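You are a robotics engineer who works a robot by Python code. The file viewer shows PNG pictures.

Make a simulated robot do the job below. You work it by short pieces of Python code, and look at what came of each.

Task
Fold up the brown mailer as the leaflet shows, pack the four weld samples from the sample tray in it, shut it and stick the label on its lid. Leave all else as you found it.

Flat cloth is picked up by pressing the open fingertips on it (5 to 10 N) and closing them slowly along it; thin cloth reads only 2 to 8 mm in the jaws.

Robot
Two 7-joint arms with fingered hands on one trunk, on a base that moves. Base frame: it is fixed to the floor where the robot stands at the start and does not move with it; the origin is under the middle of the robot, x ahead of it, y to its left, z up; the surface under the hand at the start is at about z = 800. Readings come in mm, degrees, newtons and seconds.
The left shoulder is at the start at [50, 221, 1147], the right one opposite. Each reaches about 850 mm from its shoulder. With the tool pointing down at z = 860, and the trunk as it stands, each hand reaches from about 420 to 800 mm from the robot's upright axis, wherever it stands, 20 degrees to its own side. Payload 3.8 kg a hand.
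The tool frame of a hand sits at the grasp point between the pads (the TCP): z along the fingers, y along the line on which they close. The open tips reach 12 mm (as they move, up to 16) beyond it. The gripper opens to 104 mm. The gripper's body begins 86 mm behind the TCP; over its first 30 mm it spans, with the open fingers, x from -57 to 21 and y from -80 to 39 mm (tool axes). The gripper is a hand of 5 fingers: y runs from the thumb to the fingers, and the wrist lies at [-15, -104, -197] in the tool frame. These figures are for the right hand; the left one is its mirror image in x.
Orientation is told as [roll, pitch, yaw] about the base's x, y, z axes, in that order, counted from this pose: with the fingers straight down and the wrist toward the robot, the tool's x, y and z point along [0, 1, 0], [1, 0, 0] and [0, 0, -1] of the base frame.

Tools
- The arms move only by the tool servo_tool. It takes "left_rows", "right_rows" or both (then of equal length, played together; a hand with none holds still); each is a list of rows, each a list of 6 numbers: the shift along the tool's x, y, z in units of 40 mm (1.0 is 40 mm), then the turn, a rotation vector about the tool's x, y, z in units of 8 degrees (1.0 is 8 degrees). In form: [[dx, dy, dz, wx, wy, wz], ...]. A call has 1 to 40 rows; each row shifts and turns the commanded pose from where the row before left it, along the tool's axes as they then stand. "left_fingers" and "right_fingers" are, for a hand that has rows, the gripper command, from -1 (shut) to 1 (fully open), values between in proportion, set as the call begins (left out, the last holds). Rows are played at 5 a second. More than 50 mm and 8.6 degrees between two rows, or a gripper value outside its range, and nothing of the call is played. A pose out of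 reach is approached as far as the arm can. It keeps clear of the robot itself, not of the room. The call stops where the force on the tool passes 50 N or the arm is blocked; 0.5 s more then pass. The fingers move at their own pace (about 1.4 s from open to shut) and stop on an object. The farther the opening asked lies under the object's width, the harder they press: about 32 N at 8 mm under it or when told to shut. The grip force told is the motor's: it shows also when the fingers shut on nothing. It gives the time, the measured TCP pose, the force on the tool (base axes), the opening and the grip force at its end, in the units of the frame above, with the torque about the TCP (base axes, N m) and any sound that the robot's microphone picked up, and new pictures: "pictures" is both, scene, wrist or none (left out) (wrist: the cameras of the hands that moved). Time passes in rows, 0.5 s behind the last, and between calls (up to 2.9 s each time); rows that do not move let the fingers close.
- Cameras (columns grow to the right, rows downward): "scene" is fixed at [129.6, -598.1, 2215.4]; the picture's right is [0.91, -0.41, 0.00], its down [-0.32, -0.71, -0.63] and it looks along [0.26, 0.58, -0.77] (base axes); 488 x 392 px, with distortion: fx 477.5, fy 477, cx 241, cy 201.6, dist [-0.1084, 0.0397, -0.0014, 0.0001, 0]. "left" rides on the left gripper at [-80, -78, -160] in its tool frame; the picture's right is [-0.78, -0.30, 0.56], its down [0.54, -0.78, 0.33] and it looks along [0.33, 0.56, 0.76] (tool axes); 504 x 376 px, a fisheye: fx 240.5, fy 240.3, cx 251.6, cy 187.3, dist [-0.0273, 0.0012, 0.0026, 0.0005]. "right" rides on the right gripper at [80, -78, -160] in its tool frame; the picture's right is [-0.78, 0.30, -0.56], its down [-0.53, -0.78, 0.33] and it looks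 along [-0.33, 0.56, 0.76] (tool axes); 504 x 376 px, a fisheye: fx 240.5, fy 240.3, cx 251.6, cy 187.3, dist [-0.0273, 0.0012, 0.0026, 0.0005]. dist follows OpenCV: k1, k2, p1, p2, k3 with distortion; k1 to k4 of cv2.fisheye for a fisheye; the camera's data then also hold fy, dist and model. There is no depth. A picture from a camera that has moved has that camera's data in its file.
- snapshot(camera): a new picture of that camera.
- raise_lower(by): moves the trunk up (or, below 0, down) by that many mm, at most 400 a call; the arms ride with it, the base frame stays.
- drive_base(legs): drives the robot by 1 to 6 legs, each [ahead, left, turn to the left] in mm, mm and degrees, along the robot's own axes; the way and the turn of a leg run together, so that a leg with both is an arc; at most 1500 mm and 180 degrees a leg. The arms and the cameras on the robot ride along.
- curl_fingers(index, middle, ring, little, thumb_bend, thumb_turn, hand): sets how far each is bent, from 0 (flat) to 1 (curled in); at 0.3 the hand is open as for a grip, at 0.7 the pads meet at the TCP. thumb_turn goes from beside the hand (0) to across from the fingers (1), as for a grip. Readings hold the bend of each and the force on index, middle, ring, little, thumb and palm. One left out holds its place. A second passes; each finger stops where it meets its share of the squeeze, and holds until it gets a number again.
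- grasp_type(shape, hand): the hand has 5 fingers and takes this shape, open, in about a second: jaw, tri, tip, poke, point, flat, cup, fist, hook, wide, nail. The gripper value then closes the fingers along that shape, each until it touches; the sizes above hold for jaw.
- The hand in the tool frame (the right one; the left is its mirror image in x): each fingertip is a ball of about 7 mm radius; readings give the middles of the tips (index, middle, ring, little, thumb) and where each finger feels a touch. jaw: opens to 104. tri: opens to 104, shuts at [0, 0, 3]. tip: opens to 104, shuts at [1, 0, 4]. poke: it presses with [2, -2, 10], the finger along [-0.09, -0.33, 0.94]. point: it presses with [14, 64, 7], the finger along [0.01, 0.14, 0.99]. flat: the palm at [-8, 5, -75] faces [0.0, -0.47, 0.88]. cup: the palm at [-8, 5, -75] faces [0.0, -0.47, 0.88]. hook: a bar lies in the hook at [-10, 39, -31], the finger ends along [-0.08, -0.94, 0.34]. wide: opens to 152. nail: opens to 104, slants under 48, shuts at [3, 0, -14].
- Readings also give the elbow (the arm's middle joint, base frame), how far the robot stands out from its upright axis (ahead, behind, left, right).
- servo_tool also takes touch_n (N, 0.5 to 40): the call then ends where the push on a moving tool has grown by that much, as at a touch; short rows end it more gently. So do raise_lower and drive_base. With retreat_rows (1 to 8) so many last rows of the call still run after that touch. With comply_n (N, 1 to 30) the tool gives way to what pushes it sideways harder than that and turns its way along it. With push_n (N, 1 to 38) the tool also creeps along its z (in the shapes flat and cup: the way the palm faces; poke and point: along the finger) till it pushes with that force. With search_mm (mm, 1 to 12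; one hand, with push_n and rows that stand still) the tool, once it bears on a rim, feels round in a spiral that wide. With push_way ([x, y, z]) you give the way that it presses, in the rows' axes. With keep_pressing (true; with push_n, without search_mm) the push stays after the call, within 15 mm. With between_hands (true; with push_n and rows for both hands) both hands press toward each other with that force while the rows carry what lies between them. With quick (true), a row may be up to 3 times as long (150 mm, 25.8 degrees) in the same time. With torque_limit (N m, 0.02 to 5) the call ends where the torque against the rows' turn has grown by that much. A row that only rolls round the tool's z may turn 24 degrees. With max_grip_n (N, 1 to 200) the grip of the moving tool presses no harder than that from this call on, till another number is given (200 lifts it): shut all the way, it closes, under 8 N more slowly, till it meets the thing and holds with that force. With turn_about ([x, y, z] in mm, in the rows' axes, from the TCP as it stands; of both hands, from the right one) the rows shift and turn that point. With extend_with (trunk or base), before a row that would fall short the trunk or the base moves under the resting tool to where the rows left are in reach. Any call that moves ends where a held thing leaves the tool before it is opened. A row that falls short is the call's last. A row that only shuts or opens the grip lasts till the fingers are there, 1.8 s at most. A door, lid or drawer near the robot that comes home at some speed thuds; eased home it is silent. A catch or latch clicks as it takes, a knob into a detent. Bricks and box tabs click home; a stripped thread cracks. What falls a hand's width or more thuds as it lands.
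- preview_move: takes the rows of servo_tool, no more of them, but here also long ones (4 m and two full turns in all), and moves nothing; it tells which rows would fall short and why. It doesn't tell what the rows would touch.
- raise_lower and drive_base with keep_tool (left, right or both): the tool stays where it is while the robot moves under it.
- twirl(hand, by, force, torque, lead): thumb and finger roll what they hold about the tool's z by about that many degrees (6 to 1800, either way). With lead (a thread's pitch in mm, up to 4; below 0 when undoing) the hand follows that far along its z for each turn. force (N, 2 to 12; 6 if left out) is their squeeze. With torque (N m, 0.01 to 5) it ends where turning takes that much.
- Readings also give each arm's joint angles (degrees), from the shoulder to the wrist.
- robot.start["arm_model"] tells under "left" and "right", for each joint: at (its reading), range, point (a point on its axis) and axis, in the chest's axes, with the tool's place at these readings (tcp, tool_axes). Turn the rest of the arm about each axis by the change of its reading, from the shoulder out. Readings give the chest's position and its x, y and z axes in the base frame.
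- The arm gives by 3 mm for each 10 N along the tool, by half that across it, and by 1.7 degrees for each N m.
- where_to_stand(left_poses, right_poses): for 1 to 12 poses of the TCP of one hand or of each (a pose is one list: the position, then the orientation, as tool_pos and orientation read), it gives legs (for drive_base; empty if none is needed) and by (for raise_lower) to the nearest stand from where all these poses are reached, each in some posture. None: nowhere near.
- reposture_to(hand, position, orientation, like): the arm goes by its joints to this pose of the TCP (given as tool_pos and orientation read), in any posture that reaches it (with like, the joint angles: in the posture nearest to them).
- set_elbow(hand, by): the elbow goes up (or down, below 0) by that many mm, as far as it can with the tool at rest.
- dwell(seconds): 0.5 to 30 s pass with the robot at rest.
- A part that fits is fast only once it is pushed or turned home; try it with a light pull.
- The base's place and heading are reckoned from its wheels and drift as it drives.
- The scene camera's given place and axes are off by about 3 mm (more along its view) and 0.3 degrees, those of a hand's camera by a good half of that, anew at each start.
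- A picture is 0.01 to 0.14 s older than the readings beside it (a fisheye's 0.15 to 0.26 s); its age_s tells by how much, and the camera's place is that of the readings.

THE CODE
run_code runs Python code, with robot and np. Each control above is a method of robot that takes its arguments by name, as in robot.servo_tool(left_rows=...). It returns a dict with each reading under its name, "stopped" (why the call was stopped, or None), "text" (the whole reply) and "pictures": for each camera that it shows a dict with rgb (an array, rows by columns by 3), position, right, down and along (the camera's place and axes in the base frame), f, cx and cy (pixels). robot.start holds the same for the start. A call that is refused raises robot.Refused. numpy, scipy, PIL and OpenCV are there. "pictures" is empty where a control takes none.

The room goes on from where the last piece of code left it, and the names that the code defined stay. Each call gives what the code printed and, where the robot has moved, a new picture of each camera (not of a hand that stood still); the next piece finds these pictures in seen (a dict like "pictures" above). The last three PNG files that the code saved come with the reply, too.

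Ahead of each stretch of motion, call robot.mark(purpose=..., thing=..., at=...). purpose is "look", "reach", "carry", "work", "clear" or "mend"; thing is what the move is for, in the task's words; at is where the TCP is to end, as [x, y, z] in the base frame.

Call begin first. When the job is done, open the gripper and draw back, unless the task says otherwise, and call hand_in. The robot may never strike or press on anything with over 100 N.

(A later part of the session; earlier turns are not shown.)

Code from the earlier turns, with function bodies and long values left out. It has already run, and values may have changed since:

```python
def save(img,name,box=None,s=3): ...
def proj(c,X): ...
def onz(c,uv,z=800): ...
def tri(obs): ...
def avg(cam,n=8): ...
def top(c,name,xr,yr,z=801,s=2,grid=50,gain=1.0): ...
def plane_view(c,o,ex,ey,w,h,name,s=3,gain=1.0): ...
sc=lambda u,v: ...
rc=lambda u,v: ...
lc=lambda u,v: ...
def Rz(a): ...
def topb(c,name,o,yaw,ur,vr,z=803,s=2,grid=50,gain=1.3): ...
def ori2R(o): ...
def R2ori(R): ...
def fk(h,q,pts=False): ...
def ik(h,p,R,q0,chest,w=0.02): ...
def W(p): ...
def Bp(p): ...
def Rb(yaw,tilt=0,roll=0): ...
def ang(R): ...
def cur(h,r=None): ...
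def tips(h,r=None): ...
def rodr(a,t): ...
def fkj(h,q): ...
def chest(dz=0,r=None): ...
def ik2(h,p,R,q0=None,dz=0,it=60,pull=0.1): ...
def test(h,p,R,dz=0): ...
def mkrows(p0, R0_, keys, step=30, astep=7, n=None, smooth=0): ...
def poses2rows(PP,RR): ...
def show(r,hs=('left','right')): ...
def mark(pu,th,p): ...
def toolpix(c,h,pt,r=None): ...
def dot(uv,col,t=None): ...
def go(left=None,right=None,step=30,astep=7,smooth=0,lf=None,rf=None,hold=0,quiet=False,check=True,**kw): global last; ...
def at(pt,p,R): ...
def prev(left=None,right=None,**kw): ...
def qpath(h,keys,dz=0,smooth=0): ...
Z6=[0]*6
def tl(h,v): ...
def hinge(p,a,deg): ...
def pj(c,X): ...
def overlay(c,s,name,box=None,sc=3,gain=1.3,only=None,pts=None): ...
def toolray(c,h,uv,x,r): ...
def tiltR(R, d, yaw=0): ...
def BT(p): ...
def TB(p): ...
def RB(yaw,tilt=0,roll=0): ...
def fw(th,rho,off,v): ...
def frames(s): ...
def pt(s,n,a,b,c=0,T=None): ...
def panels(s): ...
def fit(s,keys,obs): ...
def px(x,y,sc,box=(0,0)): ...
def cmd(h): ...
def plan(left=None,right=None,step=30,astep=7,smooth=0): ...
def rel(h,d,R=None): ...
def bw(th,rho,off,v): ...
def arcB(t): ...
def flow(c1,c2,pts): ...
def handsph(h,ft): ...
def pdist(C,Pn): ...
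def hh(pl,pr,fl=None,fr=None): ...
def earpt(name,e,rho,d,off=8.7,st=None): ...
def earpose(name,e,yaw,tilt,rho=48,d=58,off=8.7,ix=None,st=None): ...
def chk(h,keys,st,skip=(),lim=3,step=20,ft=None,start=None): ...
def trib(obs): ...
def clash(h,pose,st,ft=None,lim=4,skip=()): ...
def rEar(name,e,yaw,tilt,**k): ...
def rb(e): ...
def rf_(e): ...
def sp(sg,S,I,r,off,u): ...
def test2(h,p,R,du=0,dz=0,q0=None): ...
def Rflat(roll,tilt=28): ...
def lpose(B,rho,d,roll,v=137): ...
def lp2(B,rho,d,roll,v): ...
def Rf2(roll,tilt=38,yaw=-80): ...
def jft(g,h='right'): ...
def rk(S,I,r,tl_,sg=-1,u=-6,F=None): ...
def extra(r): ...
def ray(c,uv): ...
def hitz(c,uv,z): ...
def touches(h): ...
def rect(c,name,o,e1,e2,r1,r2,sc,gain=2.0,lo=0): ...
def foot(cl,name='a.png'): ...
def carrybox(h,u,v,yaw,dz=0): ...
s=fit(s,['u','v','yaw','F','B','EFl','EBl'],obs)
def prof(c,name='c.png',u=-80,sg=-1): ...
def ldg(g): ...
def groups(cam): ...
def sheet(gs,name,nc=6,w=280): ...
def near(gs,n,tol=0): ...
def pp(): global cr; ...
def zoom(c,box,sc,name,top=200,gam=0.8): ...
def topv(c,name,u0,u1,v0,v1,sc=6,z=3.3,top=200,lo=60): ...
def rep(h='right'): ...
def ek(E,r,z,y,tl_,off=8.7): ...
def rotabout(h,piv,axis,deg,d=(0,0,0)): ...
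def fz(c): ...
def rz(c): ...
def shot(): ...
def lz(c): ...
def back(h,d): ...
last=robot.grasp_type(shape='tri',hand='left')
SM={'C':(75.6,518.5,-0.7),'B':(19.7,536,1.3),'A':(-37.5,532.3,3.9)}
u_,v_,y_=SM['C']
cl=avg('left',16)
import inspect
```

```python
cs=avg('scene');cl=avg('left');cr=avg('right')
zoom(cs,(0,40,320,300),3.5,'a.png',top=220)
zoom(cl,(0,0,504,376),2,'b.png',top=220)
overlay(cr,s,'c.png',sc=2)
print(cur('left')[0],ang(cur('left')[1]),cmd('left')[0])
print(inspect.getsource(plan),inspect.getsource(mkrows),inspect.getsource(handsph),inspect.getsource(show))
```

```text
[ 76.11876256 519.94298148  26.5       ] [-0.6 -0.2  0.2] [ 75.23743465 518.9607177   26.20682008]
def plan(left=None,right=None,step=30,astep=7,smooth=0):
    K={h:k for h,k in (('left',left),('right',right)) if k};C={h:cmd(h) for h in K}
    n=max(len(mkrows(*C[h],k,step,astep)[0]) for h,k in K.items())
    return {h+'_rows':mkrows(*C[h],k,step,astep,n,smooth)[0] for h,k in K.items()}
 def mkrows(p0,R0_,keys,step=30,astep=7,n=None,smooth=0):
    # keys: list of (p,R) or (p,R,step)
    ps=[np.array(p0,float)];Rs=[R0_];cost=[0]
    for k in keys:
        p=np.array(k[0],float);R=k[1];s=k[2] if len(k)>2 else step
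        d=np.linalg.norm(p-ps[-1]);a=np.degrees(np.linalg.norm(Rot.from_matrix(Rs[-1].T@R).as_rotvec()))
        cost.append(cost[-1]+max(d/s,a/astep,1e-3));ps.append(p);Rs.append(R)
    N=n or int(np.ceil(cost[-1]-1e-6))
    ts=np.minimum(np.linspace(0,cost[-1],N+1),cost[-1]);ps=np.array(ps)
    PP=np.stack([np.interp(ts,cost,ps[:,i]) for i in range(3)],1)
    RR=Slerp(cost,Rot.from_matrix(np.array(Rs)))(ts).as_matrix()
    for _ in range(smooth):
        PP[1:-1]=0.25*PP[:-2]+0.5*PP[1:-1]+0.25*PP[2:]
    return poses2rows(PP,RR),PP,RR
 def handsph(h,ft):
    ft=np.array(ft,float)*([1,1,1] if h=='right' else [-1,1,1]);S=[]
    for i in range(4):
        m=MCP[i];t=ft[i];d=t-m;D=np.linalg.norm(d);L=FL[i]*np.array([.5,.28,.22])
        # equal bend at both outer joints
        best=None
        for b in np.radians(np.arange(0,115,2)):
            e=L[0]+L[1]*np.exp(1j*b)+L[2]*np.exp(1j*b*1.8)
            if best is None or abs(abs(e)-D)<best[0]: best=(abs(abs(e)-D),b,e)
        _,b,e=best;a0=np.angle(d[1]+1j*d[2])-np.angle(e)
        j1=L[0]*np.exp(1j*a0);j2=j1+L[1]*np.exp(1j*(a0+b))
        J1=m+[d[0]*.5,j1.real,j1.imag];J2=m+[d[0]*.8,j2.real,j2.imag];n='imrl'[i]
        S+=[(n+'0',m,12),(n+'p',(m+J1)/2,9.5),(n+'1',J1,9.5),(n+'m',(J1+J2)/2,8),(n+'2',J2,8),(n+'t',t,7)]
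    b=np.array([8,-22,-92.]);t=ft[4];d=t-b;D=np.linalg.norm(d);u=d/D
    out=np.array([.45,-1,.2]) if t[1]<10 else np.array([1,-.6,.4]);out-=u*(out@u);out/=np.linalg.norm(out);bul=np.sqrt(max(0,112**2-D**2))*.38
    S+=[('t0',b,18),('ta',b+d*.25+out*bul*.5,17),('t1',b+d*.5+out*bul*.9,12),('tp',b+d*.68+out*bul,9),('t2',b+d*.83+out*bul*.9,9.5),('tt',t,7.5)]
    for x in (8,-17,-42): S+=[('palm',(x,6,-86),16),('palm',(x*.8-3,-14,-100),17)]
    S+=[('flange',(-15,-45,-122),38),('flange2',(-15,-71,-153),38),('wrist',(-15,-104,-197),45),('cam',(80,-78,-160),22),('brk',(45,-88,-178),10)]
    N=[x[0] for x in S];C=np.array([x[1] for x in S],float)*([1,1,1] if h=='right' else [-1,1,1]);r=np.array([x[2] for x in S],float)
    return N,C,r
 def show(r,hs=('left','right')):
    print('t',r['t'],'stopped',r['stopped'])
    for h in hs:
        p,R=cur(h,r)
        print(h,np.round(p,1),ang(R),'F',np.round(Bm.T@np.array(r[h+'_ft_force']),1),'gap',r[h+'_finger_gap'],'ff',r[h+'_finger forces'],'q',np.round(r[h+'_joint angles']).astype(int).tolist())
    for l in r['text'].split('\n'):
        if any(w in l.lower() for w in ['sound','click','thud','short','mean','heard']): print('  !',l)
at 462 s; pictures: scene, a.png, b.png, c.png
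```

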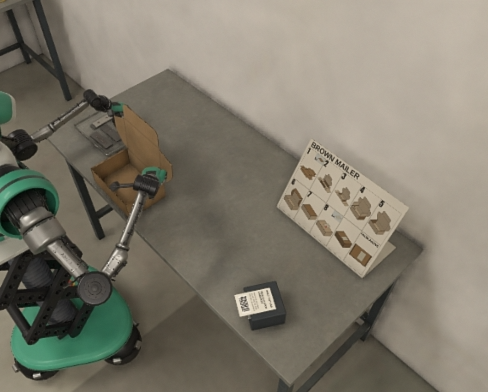

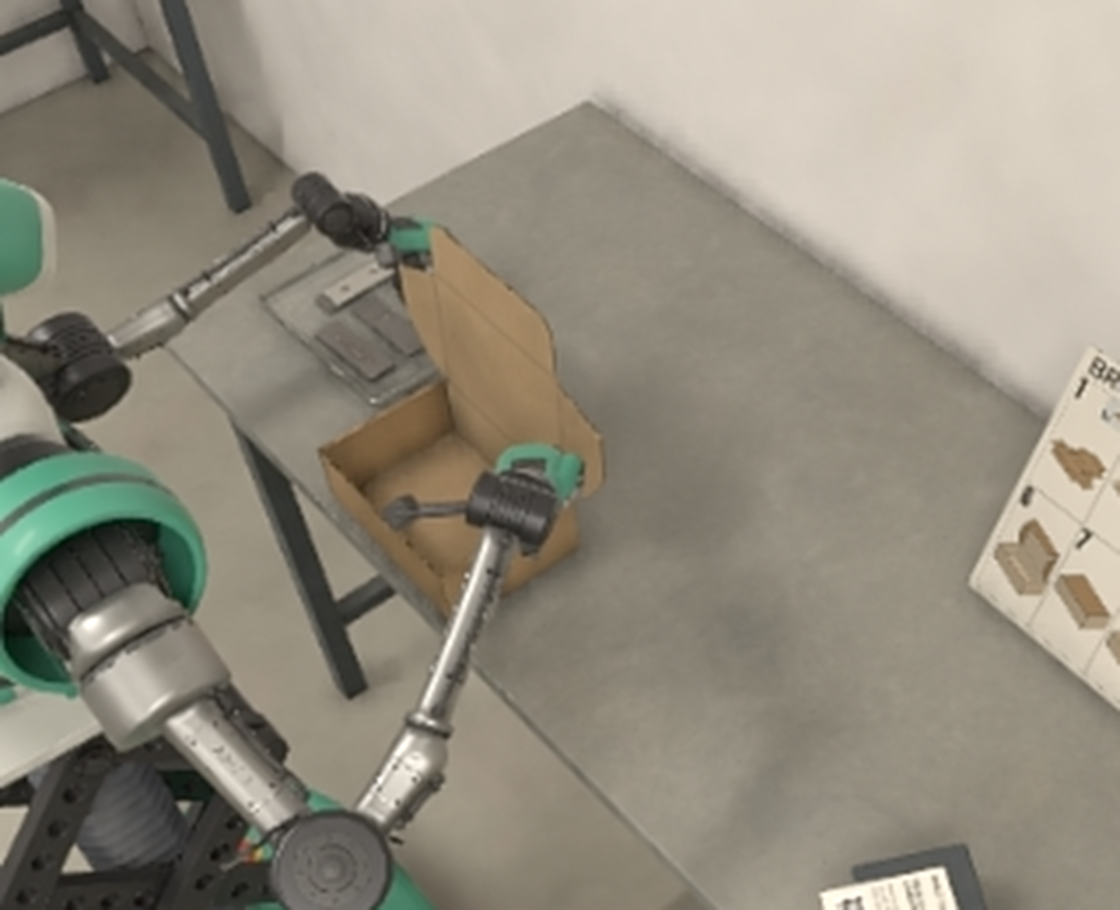

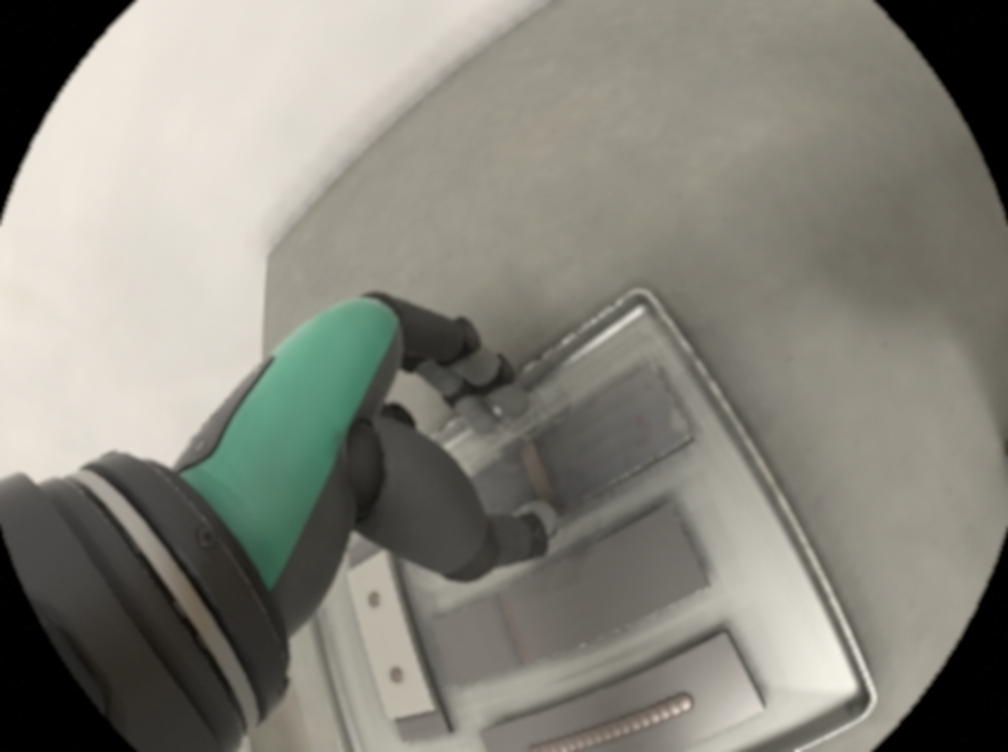

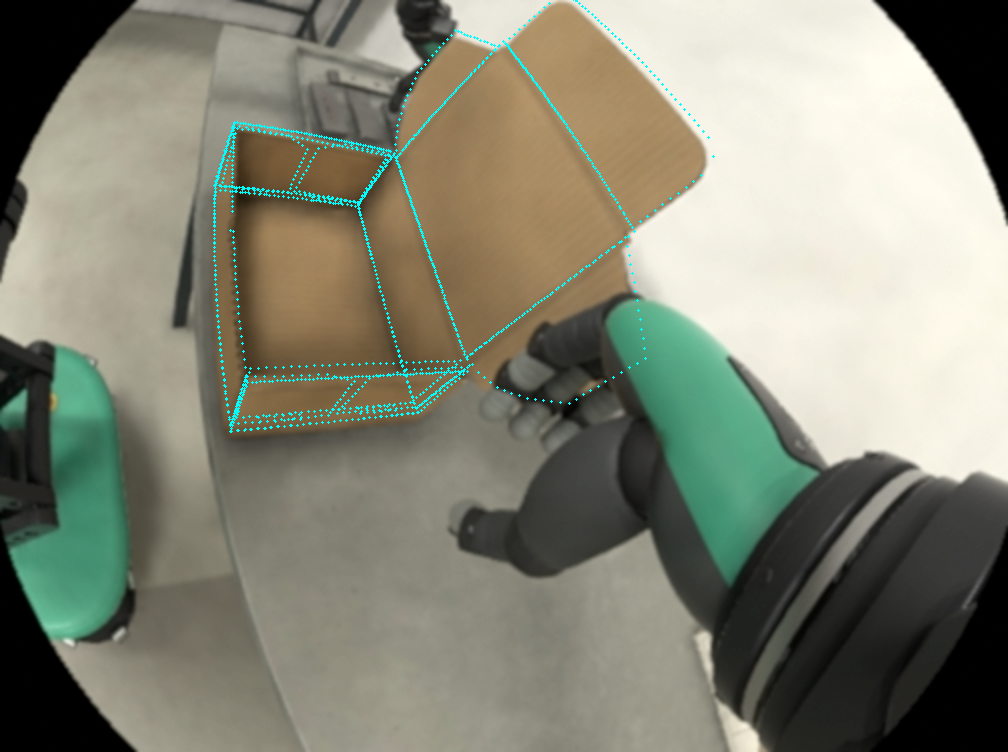

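```python
mark('reach','weld sample (butt weld)',(73,519,12))
p,R=cmd('left')
R0_=Rb(-0.7)
go(left=[(p+[-2.8,-0.7,-6],R0_,6),(p+[-2.8,-0.7,-17.5],R0_,3)],touch_n=2.5)
rep('left');print(tips('left').round(1))
```

```text
t 463.0 stopped stopped in row 5 (left hand): the force on the tool changed by as much as was asked; the commanded pose now lies on the row's line, as far along as the tool got
left [ 73.7 519.4  15.7] [-0.6  0.1 -0.1] F [0.4 0.4 0.8] gap 44.0 ff [0.0, 0.6, 0.0, 0.1, 0.0, 0.0] q [31, 19, -8, 79, 18, -66, 5]
["stopped in row 5 (left hand): the force on the tool changed by as much as was asked; the commanded pose now lies on the row's line, as far along as the tool got"] [0.54, 0.53, 0.95, 0.96, 0.53, 1.0] [0.0, 0.6, 0.0, 0.1, 0.0, 0.0] gap 44.0 [[208.0, 309.1, 3.2]] F [0.4 0.4 0.8] TCP [179.7 296.4  15.7]
[[101.7 510.9  11.9]
 [103.3 527.9  12.3]
 [ 66.7 544.8  70.4]
 [ 66.3 555.9  77.4]
 [ 43.9 519.7  12.2]]
at 463 s; pictures: scene, left
```

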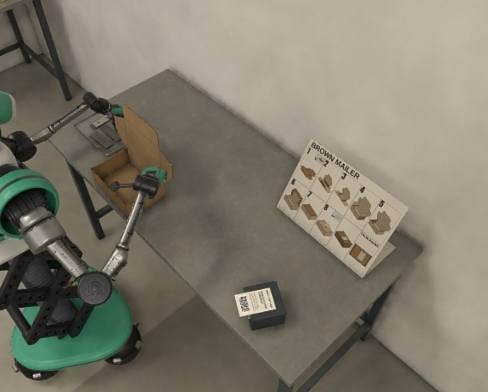

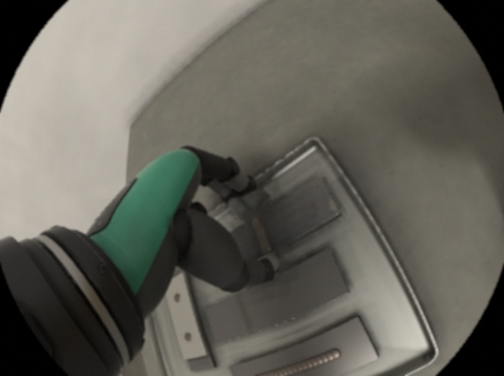

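```python
cl=avg('left')
zoom(cl,(170,130,370,330),5,'a.png',top=200)
topv(cl,'b.png',-80,130,430,620,sc=5,z=10,top=200,lo=30);
```

```text
at 463 s; pictures: a.png, b.png
```

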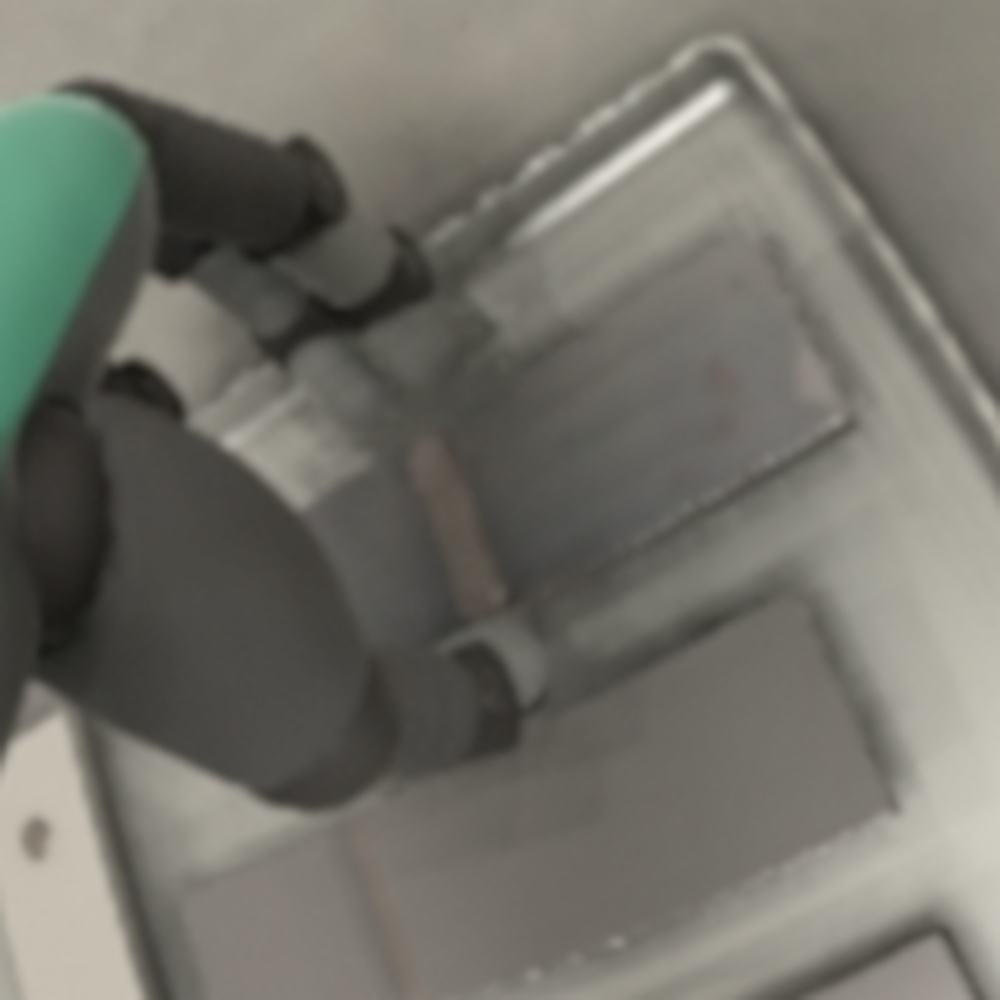

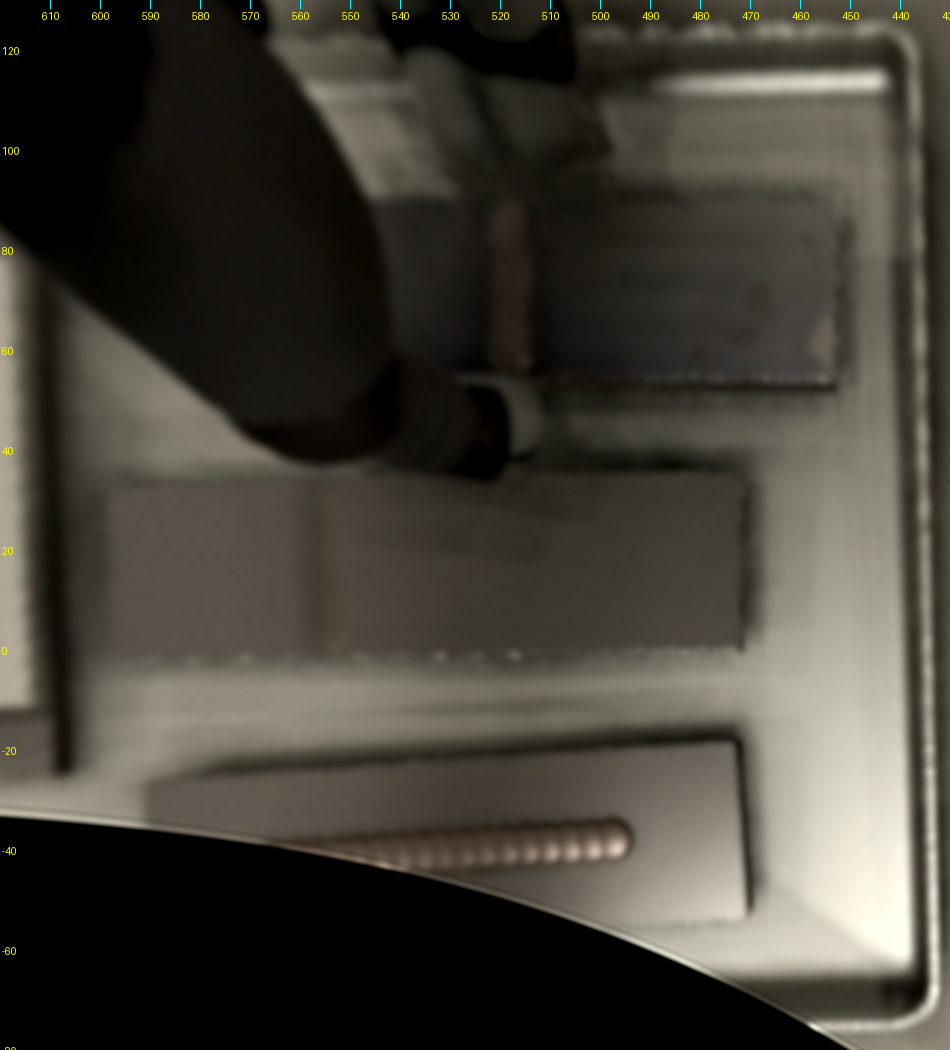

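```python
mark('reach','weld sample (butt weld)',(73.5,519,15))
last=robot.servo_tool(left_rows=[[0,0,0.02,0,0,0]]+[Z6]*3,left_fingers=-1,max_grip_n=20);show(last,['left']);rep('left');print(tips('left').round(1))
```

```text
t 464.5 stopped None
left [ 72.4 516.5  16.4] [-0.6 -0.  -0.1] F [-0.4  0.4  1.8] gap 29.6 ff [8.8, 9.0, 0.0, 0.0, 17.7, 0.1] q [31, 19, -8, 79, 18, -66, 5]
  ! left_mean force: [0.72, -0.09, 1.45]
  ! right_mean force: [-0.06, -0.23, -0.1]
 [0.61, 0.61, 0.97, 0.98, 0.55, 1.0] [8.8, 9.0, 0.0, 0.0, 17.7, 0.1] gap 29.6 [[194.0, 285.1, 12.6], [194.1, 302.9, 11.8], [157.7, 294.3, 12.7]] F [ 0.7 -0.3  1.4] TCP [178.4 293.5  16.4]
[[ 91.1 508.3  12.5]
 [ 92.  525.2  12.1]
 [ 66.  540.9  75.1]
 [ 64.1 553.   81.6]
 [ 46.4 517.1  12.9]]
at 465 s; pictures: scene, left
```

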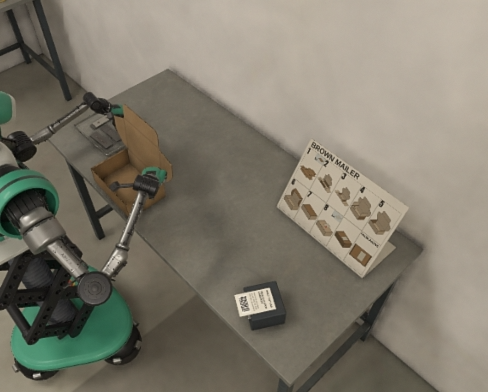

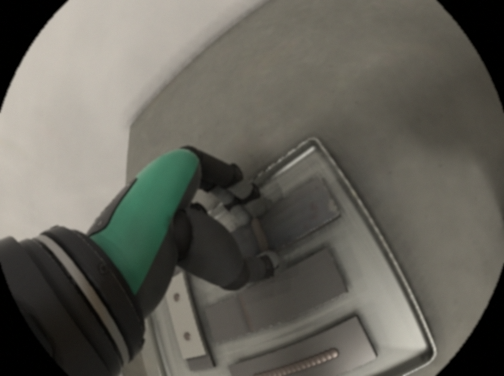

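```python
s['v']=220.5
p,R=cmd('left');print(p)
ub,vb=s['u']+8,s['v']
KC=[(p+[0,3,22],R,8),(np.array([30,535,85.]),Rb(-12),25),(np.array([-60,505,125.]),Rb(-45)),(np.array([-118,420,135.]),Rb(-78)),(np.array([-116,300,130.]),Rb(-90)),(np.array([ub-4,vb-45,115.]),Rb(-90)),(np.array([ub,vb-55,70.]),Rb(-90),20),(np.array([ub,vb-55,16.]),Rb(-90),20)]
chk('left',KC,s,lim=12)
prev(left=KC,smooth=2)
for k in KC: test2('left',k[0],k[1],dz=50) if False else None
```

```text
[ 72.57997834 518.42335378  16.16157156]
   [178. 296.  16.] [-0.6 -0.  -0.1] ['Dl/cam 11', 'table/mt 5', 'tray/m2 -8']
   [178. 298.  24.] [-0.6 -0.  -0.1] ['tray/tt -8']
   [179. 299.  32.] [-0.6 -0.  -0.1] ['tray/mt -2']
   [177. 302.  40.] [-1.2  0.  -0.1] ['tray/mt 7']
   [  8. -54.  74.] [-90.  -0.   0.] ['str/mm 11', 'Ir/mm 11']
   [  8. -55.  55.] [-90.  -0.   0.] ['EBr/m1 8', 'Sr/m1 9', 'str/m1 0', 'Ir/m1 0']
   [  8. -55.  35.] [-90.  -0.   0.] ['EBr/m1 5', 'Sr/m1 9', 'str/m1 7', 'Ir/m1 -0']
   [  8. -55.  16.] [-90.  -0.   0.] ['base/mt 1', 'EBr/m1 5', 'Sr/m1 9', 'Ir/m1 -0', 'table/mt 5']
  nearest to other hand ('m1', 'i2', 88)
29 rows: every row is in reach
at 465 s; pictures: scene
```

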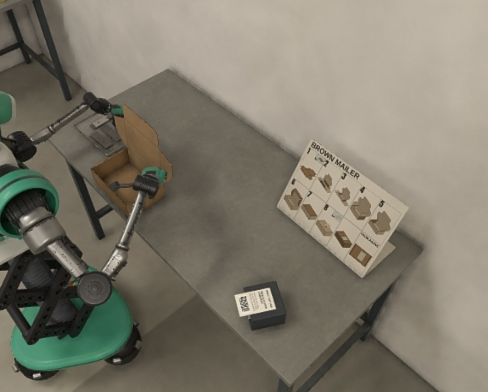

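```python
FTC=np.array(last['left_fingertips'],float);FTO=FTC.copy();FTO[:2,1]+=5;FTO[4,1]-=5
print(FTC)
for v in (-50,-45,-40,50,55,60,65):
    print(v,[clash('left',(np.array([ub,vb+v,z]),Rb(-90)),s,ft=FTO,lim=10,skip=('base',)) for z in (16,45)])
```

```text
[[ -8.   18.8   3.9]
 [  8.9  19.5   4.3]
 [ 24.2  -6.7 -58.7]
 [ 36.3  -8.7 -65.3]
 [  0.3 -26.    3.5]]
-50 [['EBr/m1 7', 'Ir/m1 2', 'table/mt 5'], ['EBr/m1 7', 'str/m1 2', 'Ir/m1 2']]
-45 [['Ir/m1 7', 'table/mt 5'], ['str/m1 7', 'Ir/m1 7']]
-40 [['table/mt 5'], []]
50 [['Il/tp 8', 'table/mt 5'], ['stl/tp 8', 'Il/tp 8']]
55 [['EFl/tp 8', 'EBl/t2 9', 'stl/ta 9', 'Il/tp 3', 'table/mt 5'], ['EFl/t2 8', 'EBl/t2 9', 'stl/tp 4', 'Il/tp 3']]
60 [['EFl/tp 3', 'EBl/t2 4', 'Sl/tp 7', 'stl/ta 4', 'Il/tp -2', 'table/mt 5'], ['EFl/t2 3', 'EBl/t2 5', 'Sl/tp 7', 'stl/tp -1', 'Il/tp -2']]
65 [['EFl/tp -2', 'EBl/t2 -0', 'Sl/tp 2', 'stl/ta -1', 'Il/tp -7', 'table/mt 5'], ['EFl/t2 -2', 'EBl/t2 0', 'Sl/tp 2', 'stl/tp -4', 'Il/tp -7']]
at 465 s; pictures: none, as the robot has not moved
```

```python
p,R=cmd('left')
mark('carry','weld sample (butt weld)',(ub,vb-45,16))
KC=[(p+[0,4,24],R,8),(np.array([30,540,85.]),Rb(-12),25),(np.array([-60,505,125.]),Rb(-45)),(np.array([-118,420,135.]),Rb(-78)),(np.array([-116,300,130.]),Rb(-90)),(np.array([ub-4,vb-35,112.]),Rb(-90)),(np.array([ub-1,vb-43,60.]),Rb(-90),20)]
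go(left=KC,smooth=2,hold=2);rep('left')
cl=avg('left');cr=avg('right');overlay(cl,s,'a.png',sc=2);overlay(cr,s,'b.png',sc=2)
```

```text
t 467.2 stopped stopped in row 11 (left hand): the held thing left the tool; the commanded pose is now the measured one
left [-35.5 516.  112.8] [-36.2   0.4   0.6] F [ 0.4 -0.7 -0.6] gap 2.0 ff [0.0, 0.0, 0.1, 0.0, 0.1, 0.1] q [20, 33, 0, 106, 52, -84, -24]
['stopped in row 11 (left hand): the held thing left the tool; the commanded pose is now the measured one'] [0.69, 0.71, 0.95, 0.96, 0.69, 1.0] [0.0, 0.0, 0.1, 0.0, 0.1, 0.1] gap 2.0 [] F [ 0.4 -0.7 -0.6] TCP [ 70.5 295.5 112.8]
at 467 s; pictures: scene, left, a.png, b.png
```

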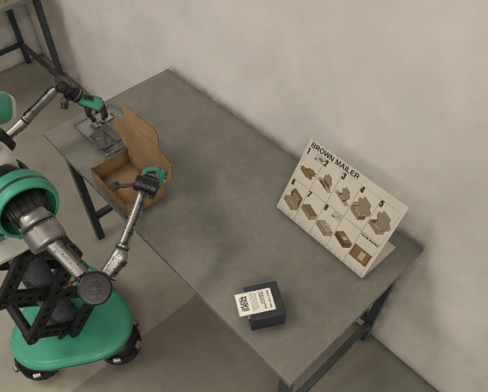

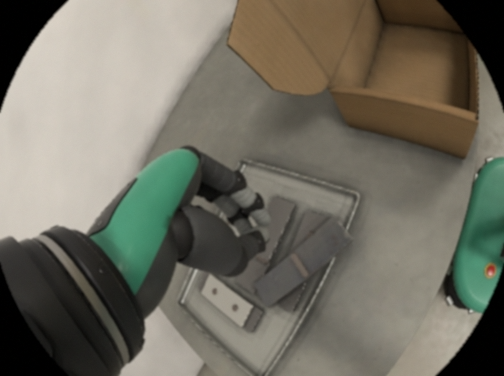

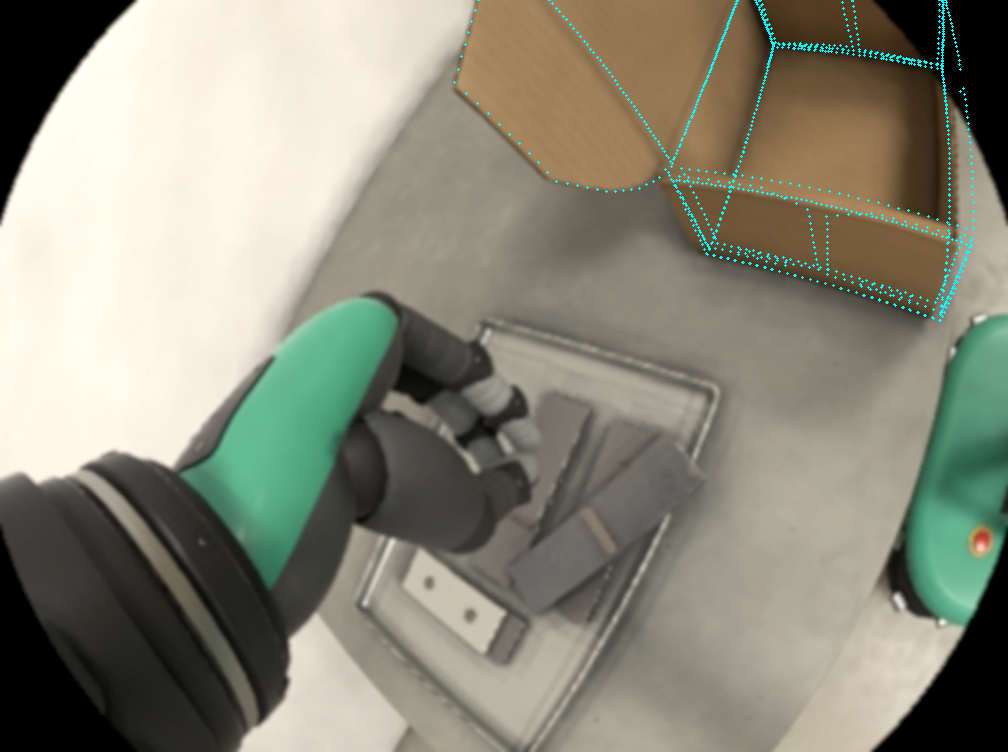

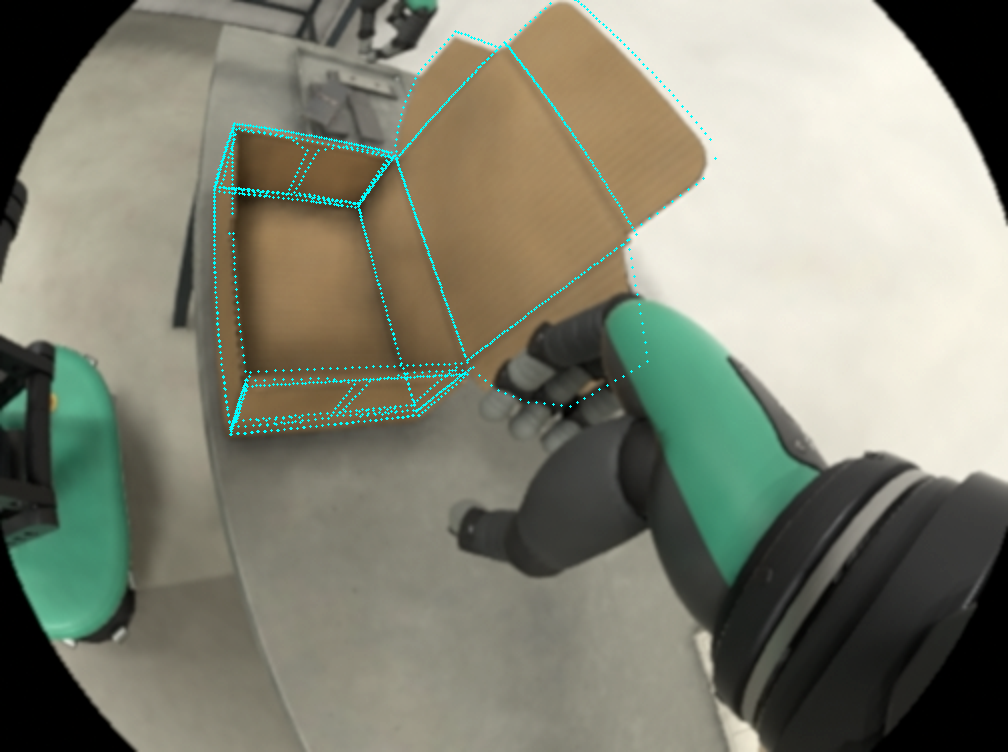

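```python
print(last['text'][:1500])
cl=avg('left',12);cr=avg('right',12);cs=avg('scene',12);CL1=cl
zoom(cl,(170,150,370,376),4.5,'a.png',top=200)
topv(cl,'b.png',-110,130,420,720,sc=4,z=12,top=200,lo=30)
zoom(cr,(140,10,220,85),12,'c.png',top=200)
```

```text
t: 467.2
left_tool_pos: [214.6, 999.3, 912.8]
left_orientation: [0.6, -0.4, -17.5]
left_ft_force: [0.6, -0.5, -0.6]
left_wrist_torque: [0.01, 0.02, 0.01]
left_finger_gap: 2.0
left_gripper_force: 0.2
left_shape: tri
left_bend: [0.69, 0.71, 0.95, 0.96, 0.69, 1.0]
left_finger forces: [0.0, 0.0, 0.1, 0.0, 0.1, 0.1]
left_fingertips: [[-9.0, 7.9, 4.3], [8.5, 4.5, 4.6], [24.9, -7.3, -56.1], [36.2, -8.8, -61.4], [0.8, -9.2, 2.9]]
left_joint angles: [20.5, 32.7, 0.4, 105.6, 51.6, -84.3, -23.6]
left_elbow: [-173.9, 978.4, 970.9]
right_tool_pos: [293.7, 487.1, 986.0]
right_orientation: [0.0, -9.6, 68.9]
right_ft_force: [0.0, -0.9, 0.0]
right_wrist_torque: [0.01, 0.02, 0.0]
right_finger_gap: 36.2
right_gripper_force: 0.1
right_shape: jaw
right_bend: [0.56, 0.56, 0.56, 0.56, 0.56, 1.0]
right_finger forces: [0.1, 0.1, 0.0, 0.0, 0.0, 0.0]
right_fingertips: [[5.8, 25.2, 4.4], [-10.7, 24.4, 5.0], [-28.4, 26.2, 1.0], [-42.5, 28.1, -13.0], [-0.3, -25.4, 3.1]]
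right_joint angles: [4.1, 59.0, 6.3, 125.1, 83.5, -67.6, -22.4]
right_elbow: [28.6, 147.4, 1054.2]
left joints allow a turn about the tool's z of: [160.0, -150.0]
trunk travel left (down, up): [-278.0, 179.0]
robot x, y, heading: [-182.0, 574.4, 18.2]
stands out: [560.0, 368.0, 447.0, 552.0]
chest position: [-183.6, 576.3, 1205.8]
chest axes: [[0.9467, 0.3103, -0.0861], [-0.3115, 0.9502, 0.0], [0.0818, 0.0268, 0.9963]]
stopped in row 11 (left hand): the held thing left the tool; the commanded pose is now the measured one
at 467 s; pictures: a.png, b.png, c.png
```

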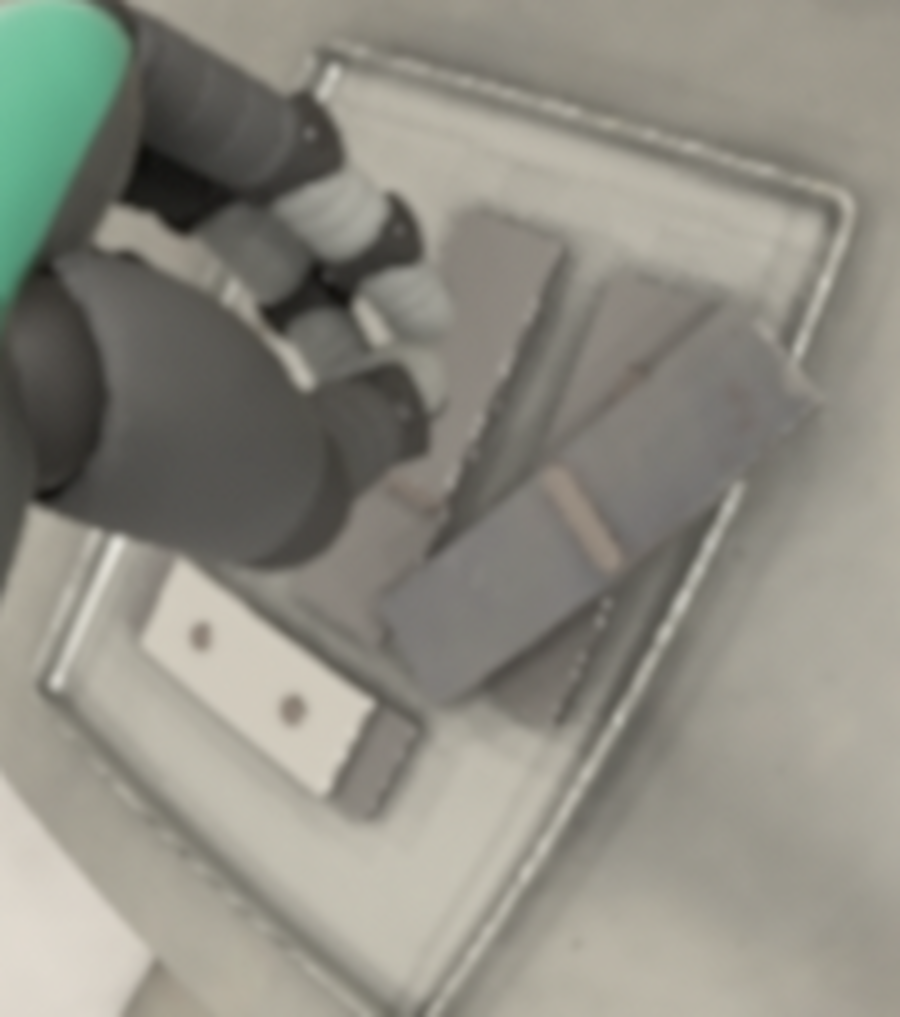

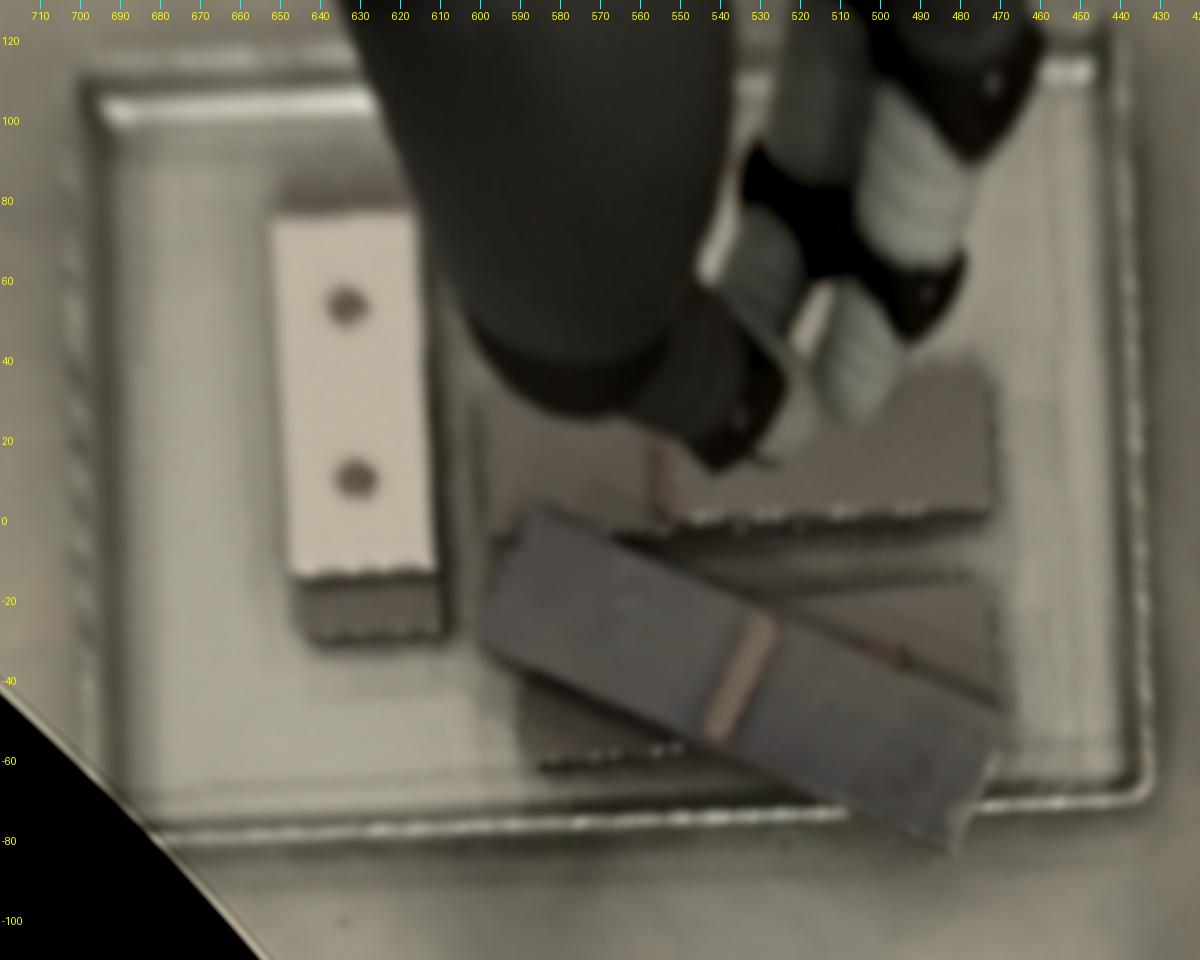

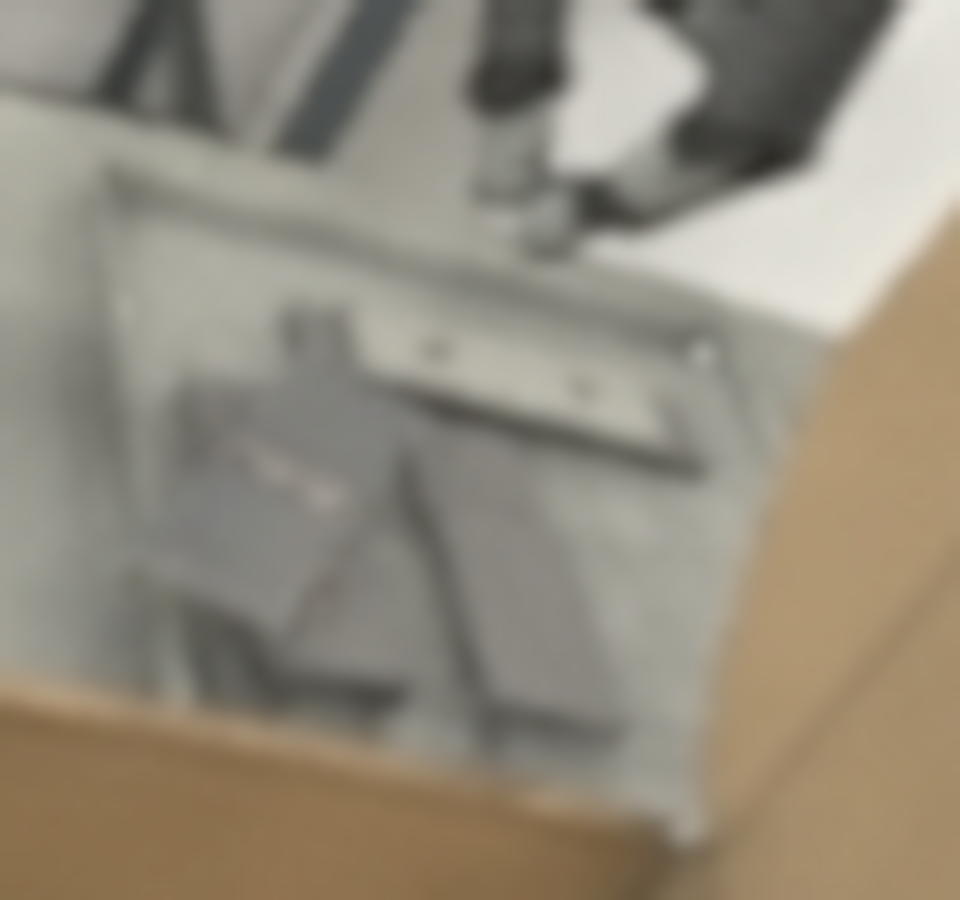

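```python
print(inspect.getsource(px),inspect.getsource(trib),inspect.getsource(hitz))
for n in ('NFL','THNL','THNR','FP','SM'): print(n,globals().get(n))
cl_=[(380,597),(440,708),(828,403),(745,302)];cr_=[(420,410),(300,365),(128,558),(290,622)]
for a,b in zip(cl_,cr_):
    try: print(trib([(cl,px(*a,4.5,(170,150))),(cr,px(*b,12,(140,10)))]))
    except Exception as e: print(e)
print(Bp(cl['position']),Bp(cr['position']))
```

```text
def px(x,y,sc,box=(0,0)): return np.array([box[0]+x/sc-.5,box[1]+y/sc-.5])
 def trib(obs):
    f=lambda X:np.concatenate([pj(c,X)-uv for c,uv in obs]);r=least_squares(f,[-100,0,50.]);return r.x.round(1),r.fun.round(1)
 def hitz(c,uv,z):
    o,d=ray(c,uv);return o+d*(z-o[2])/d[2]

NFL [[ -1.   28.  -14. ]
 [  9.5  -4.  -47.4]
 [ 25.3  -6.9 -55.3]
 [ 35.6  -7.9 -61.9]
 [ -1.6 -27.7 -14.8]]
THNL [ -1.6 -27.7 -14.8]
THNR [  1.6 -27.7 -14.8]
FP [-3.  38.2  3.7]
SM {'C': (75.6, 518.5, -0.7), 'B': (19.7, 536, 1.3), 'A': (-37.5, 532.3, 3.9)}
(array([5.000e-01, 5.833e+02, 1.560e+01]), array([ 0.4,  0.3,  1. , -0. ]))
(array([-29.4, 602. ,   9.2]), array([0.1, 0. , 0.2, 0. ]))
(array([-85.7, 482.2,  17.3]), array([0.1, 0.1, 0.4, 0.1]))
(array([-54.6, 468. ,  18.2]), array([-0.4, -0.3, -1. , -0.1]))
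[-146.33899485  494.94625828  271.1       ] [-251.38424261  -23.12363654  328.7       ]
at 467 s; pictures: none, as the robot has not moved
```

```python
mark('mend','weld sample (butt weld)',(-41,534,28))
last=robot.grasp_type(shape='nail',hand='left')
RC=Rb(-25.4)
go(left=[(np.array([-41,534,32.]),RC,20)],lf=-0.1,hold=3,max_grip_n=200);rep('left');print(last['left_fingertips'],tips('left').round(1))
cl=avg('left',12);cr=avg('right',12);CL2=cl
zoom(cl,(170,130,390,350),4.5,'a.png',top=200)
topv(cl,'b.png',-110,60,440,680,sc=5,z=15,top=200,lo=30)
zoom(cr,(140,10,220,85),12,'c.png',top=200)
```

```text
t 469.9 stopped None
left [-39.2 533.6  31.2] [-25.7   0.2  -0.1] F [0.2 0.9 0.6] gap 46.0 ff [0.0, 0.0, 0.1, 0.0, 0.0, 0.0] q [11, 30, 1, 102, 44, -72, -20]
  ! left_mean force: [0.46, 0.3, -0.11]
  ! right_mean force: [0.24, -0.1, -0.08]
 [0.61, 0.93, 0.95, 0.96, 0.39, 1.0] [0.0, 0.0, 0.1, 0.0, 0.0, 0.0] gap 46.0 [] F [ 0.5  0.1 -0.1] TCP [ 66.8 313.1  31.2]
[[-1.1, 30.0, -14.3], [9.4, -4.0, -46.8], [25.2, -6.8, -56.1], [36.3, -8.1, -62.8], [-0.9, -30.5, -15.5]] [[-12.7 519.7  45.6]
 [-38.8 544.   78. ]
 [-34.5 559.5  87.2]
 [-30.9 570.   93.9]
 [-67.1 546.1  46.6]]
at 470 s; pictures: scene, left, a.png, b.png, c.png
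```

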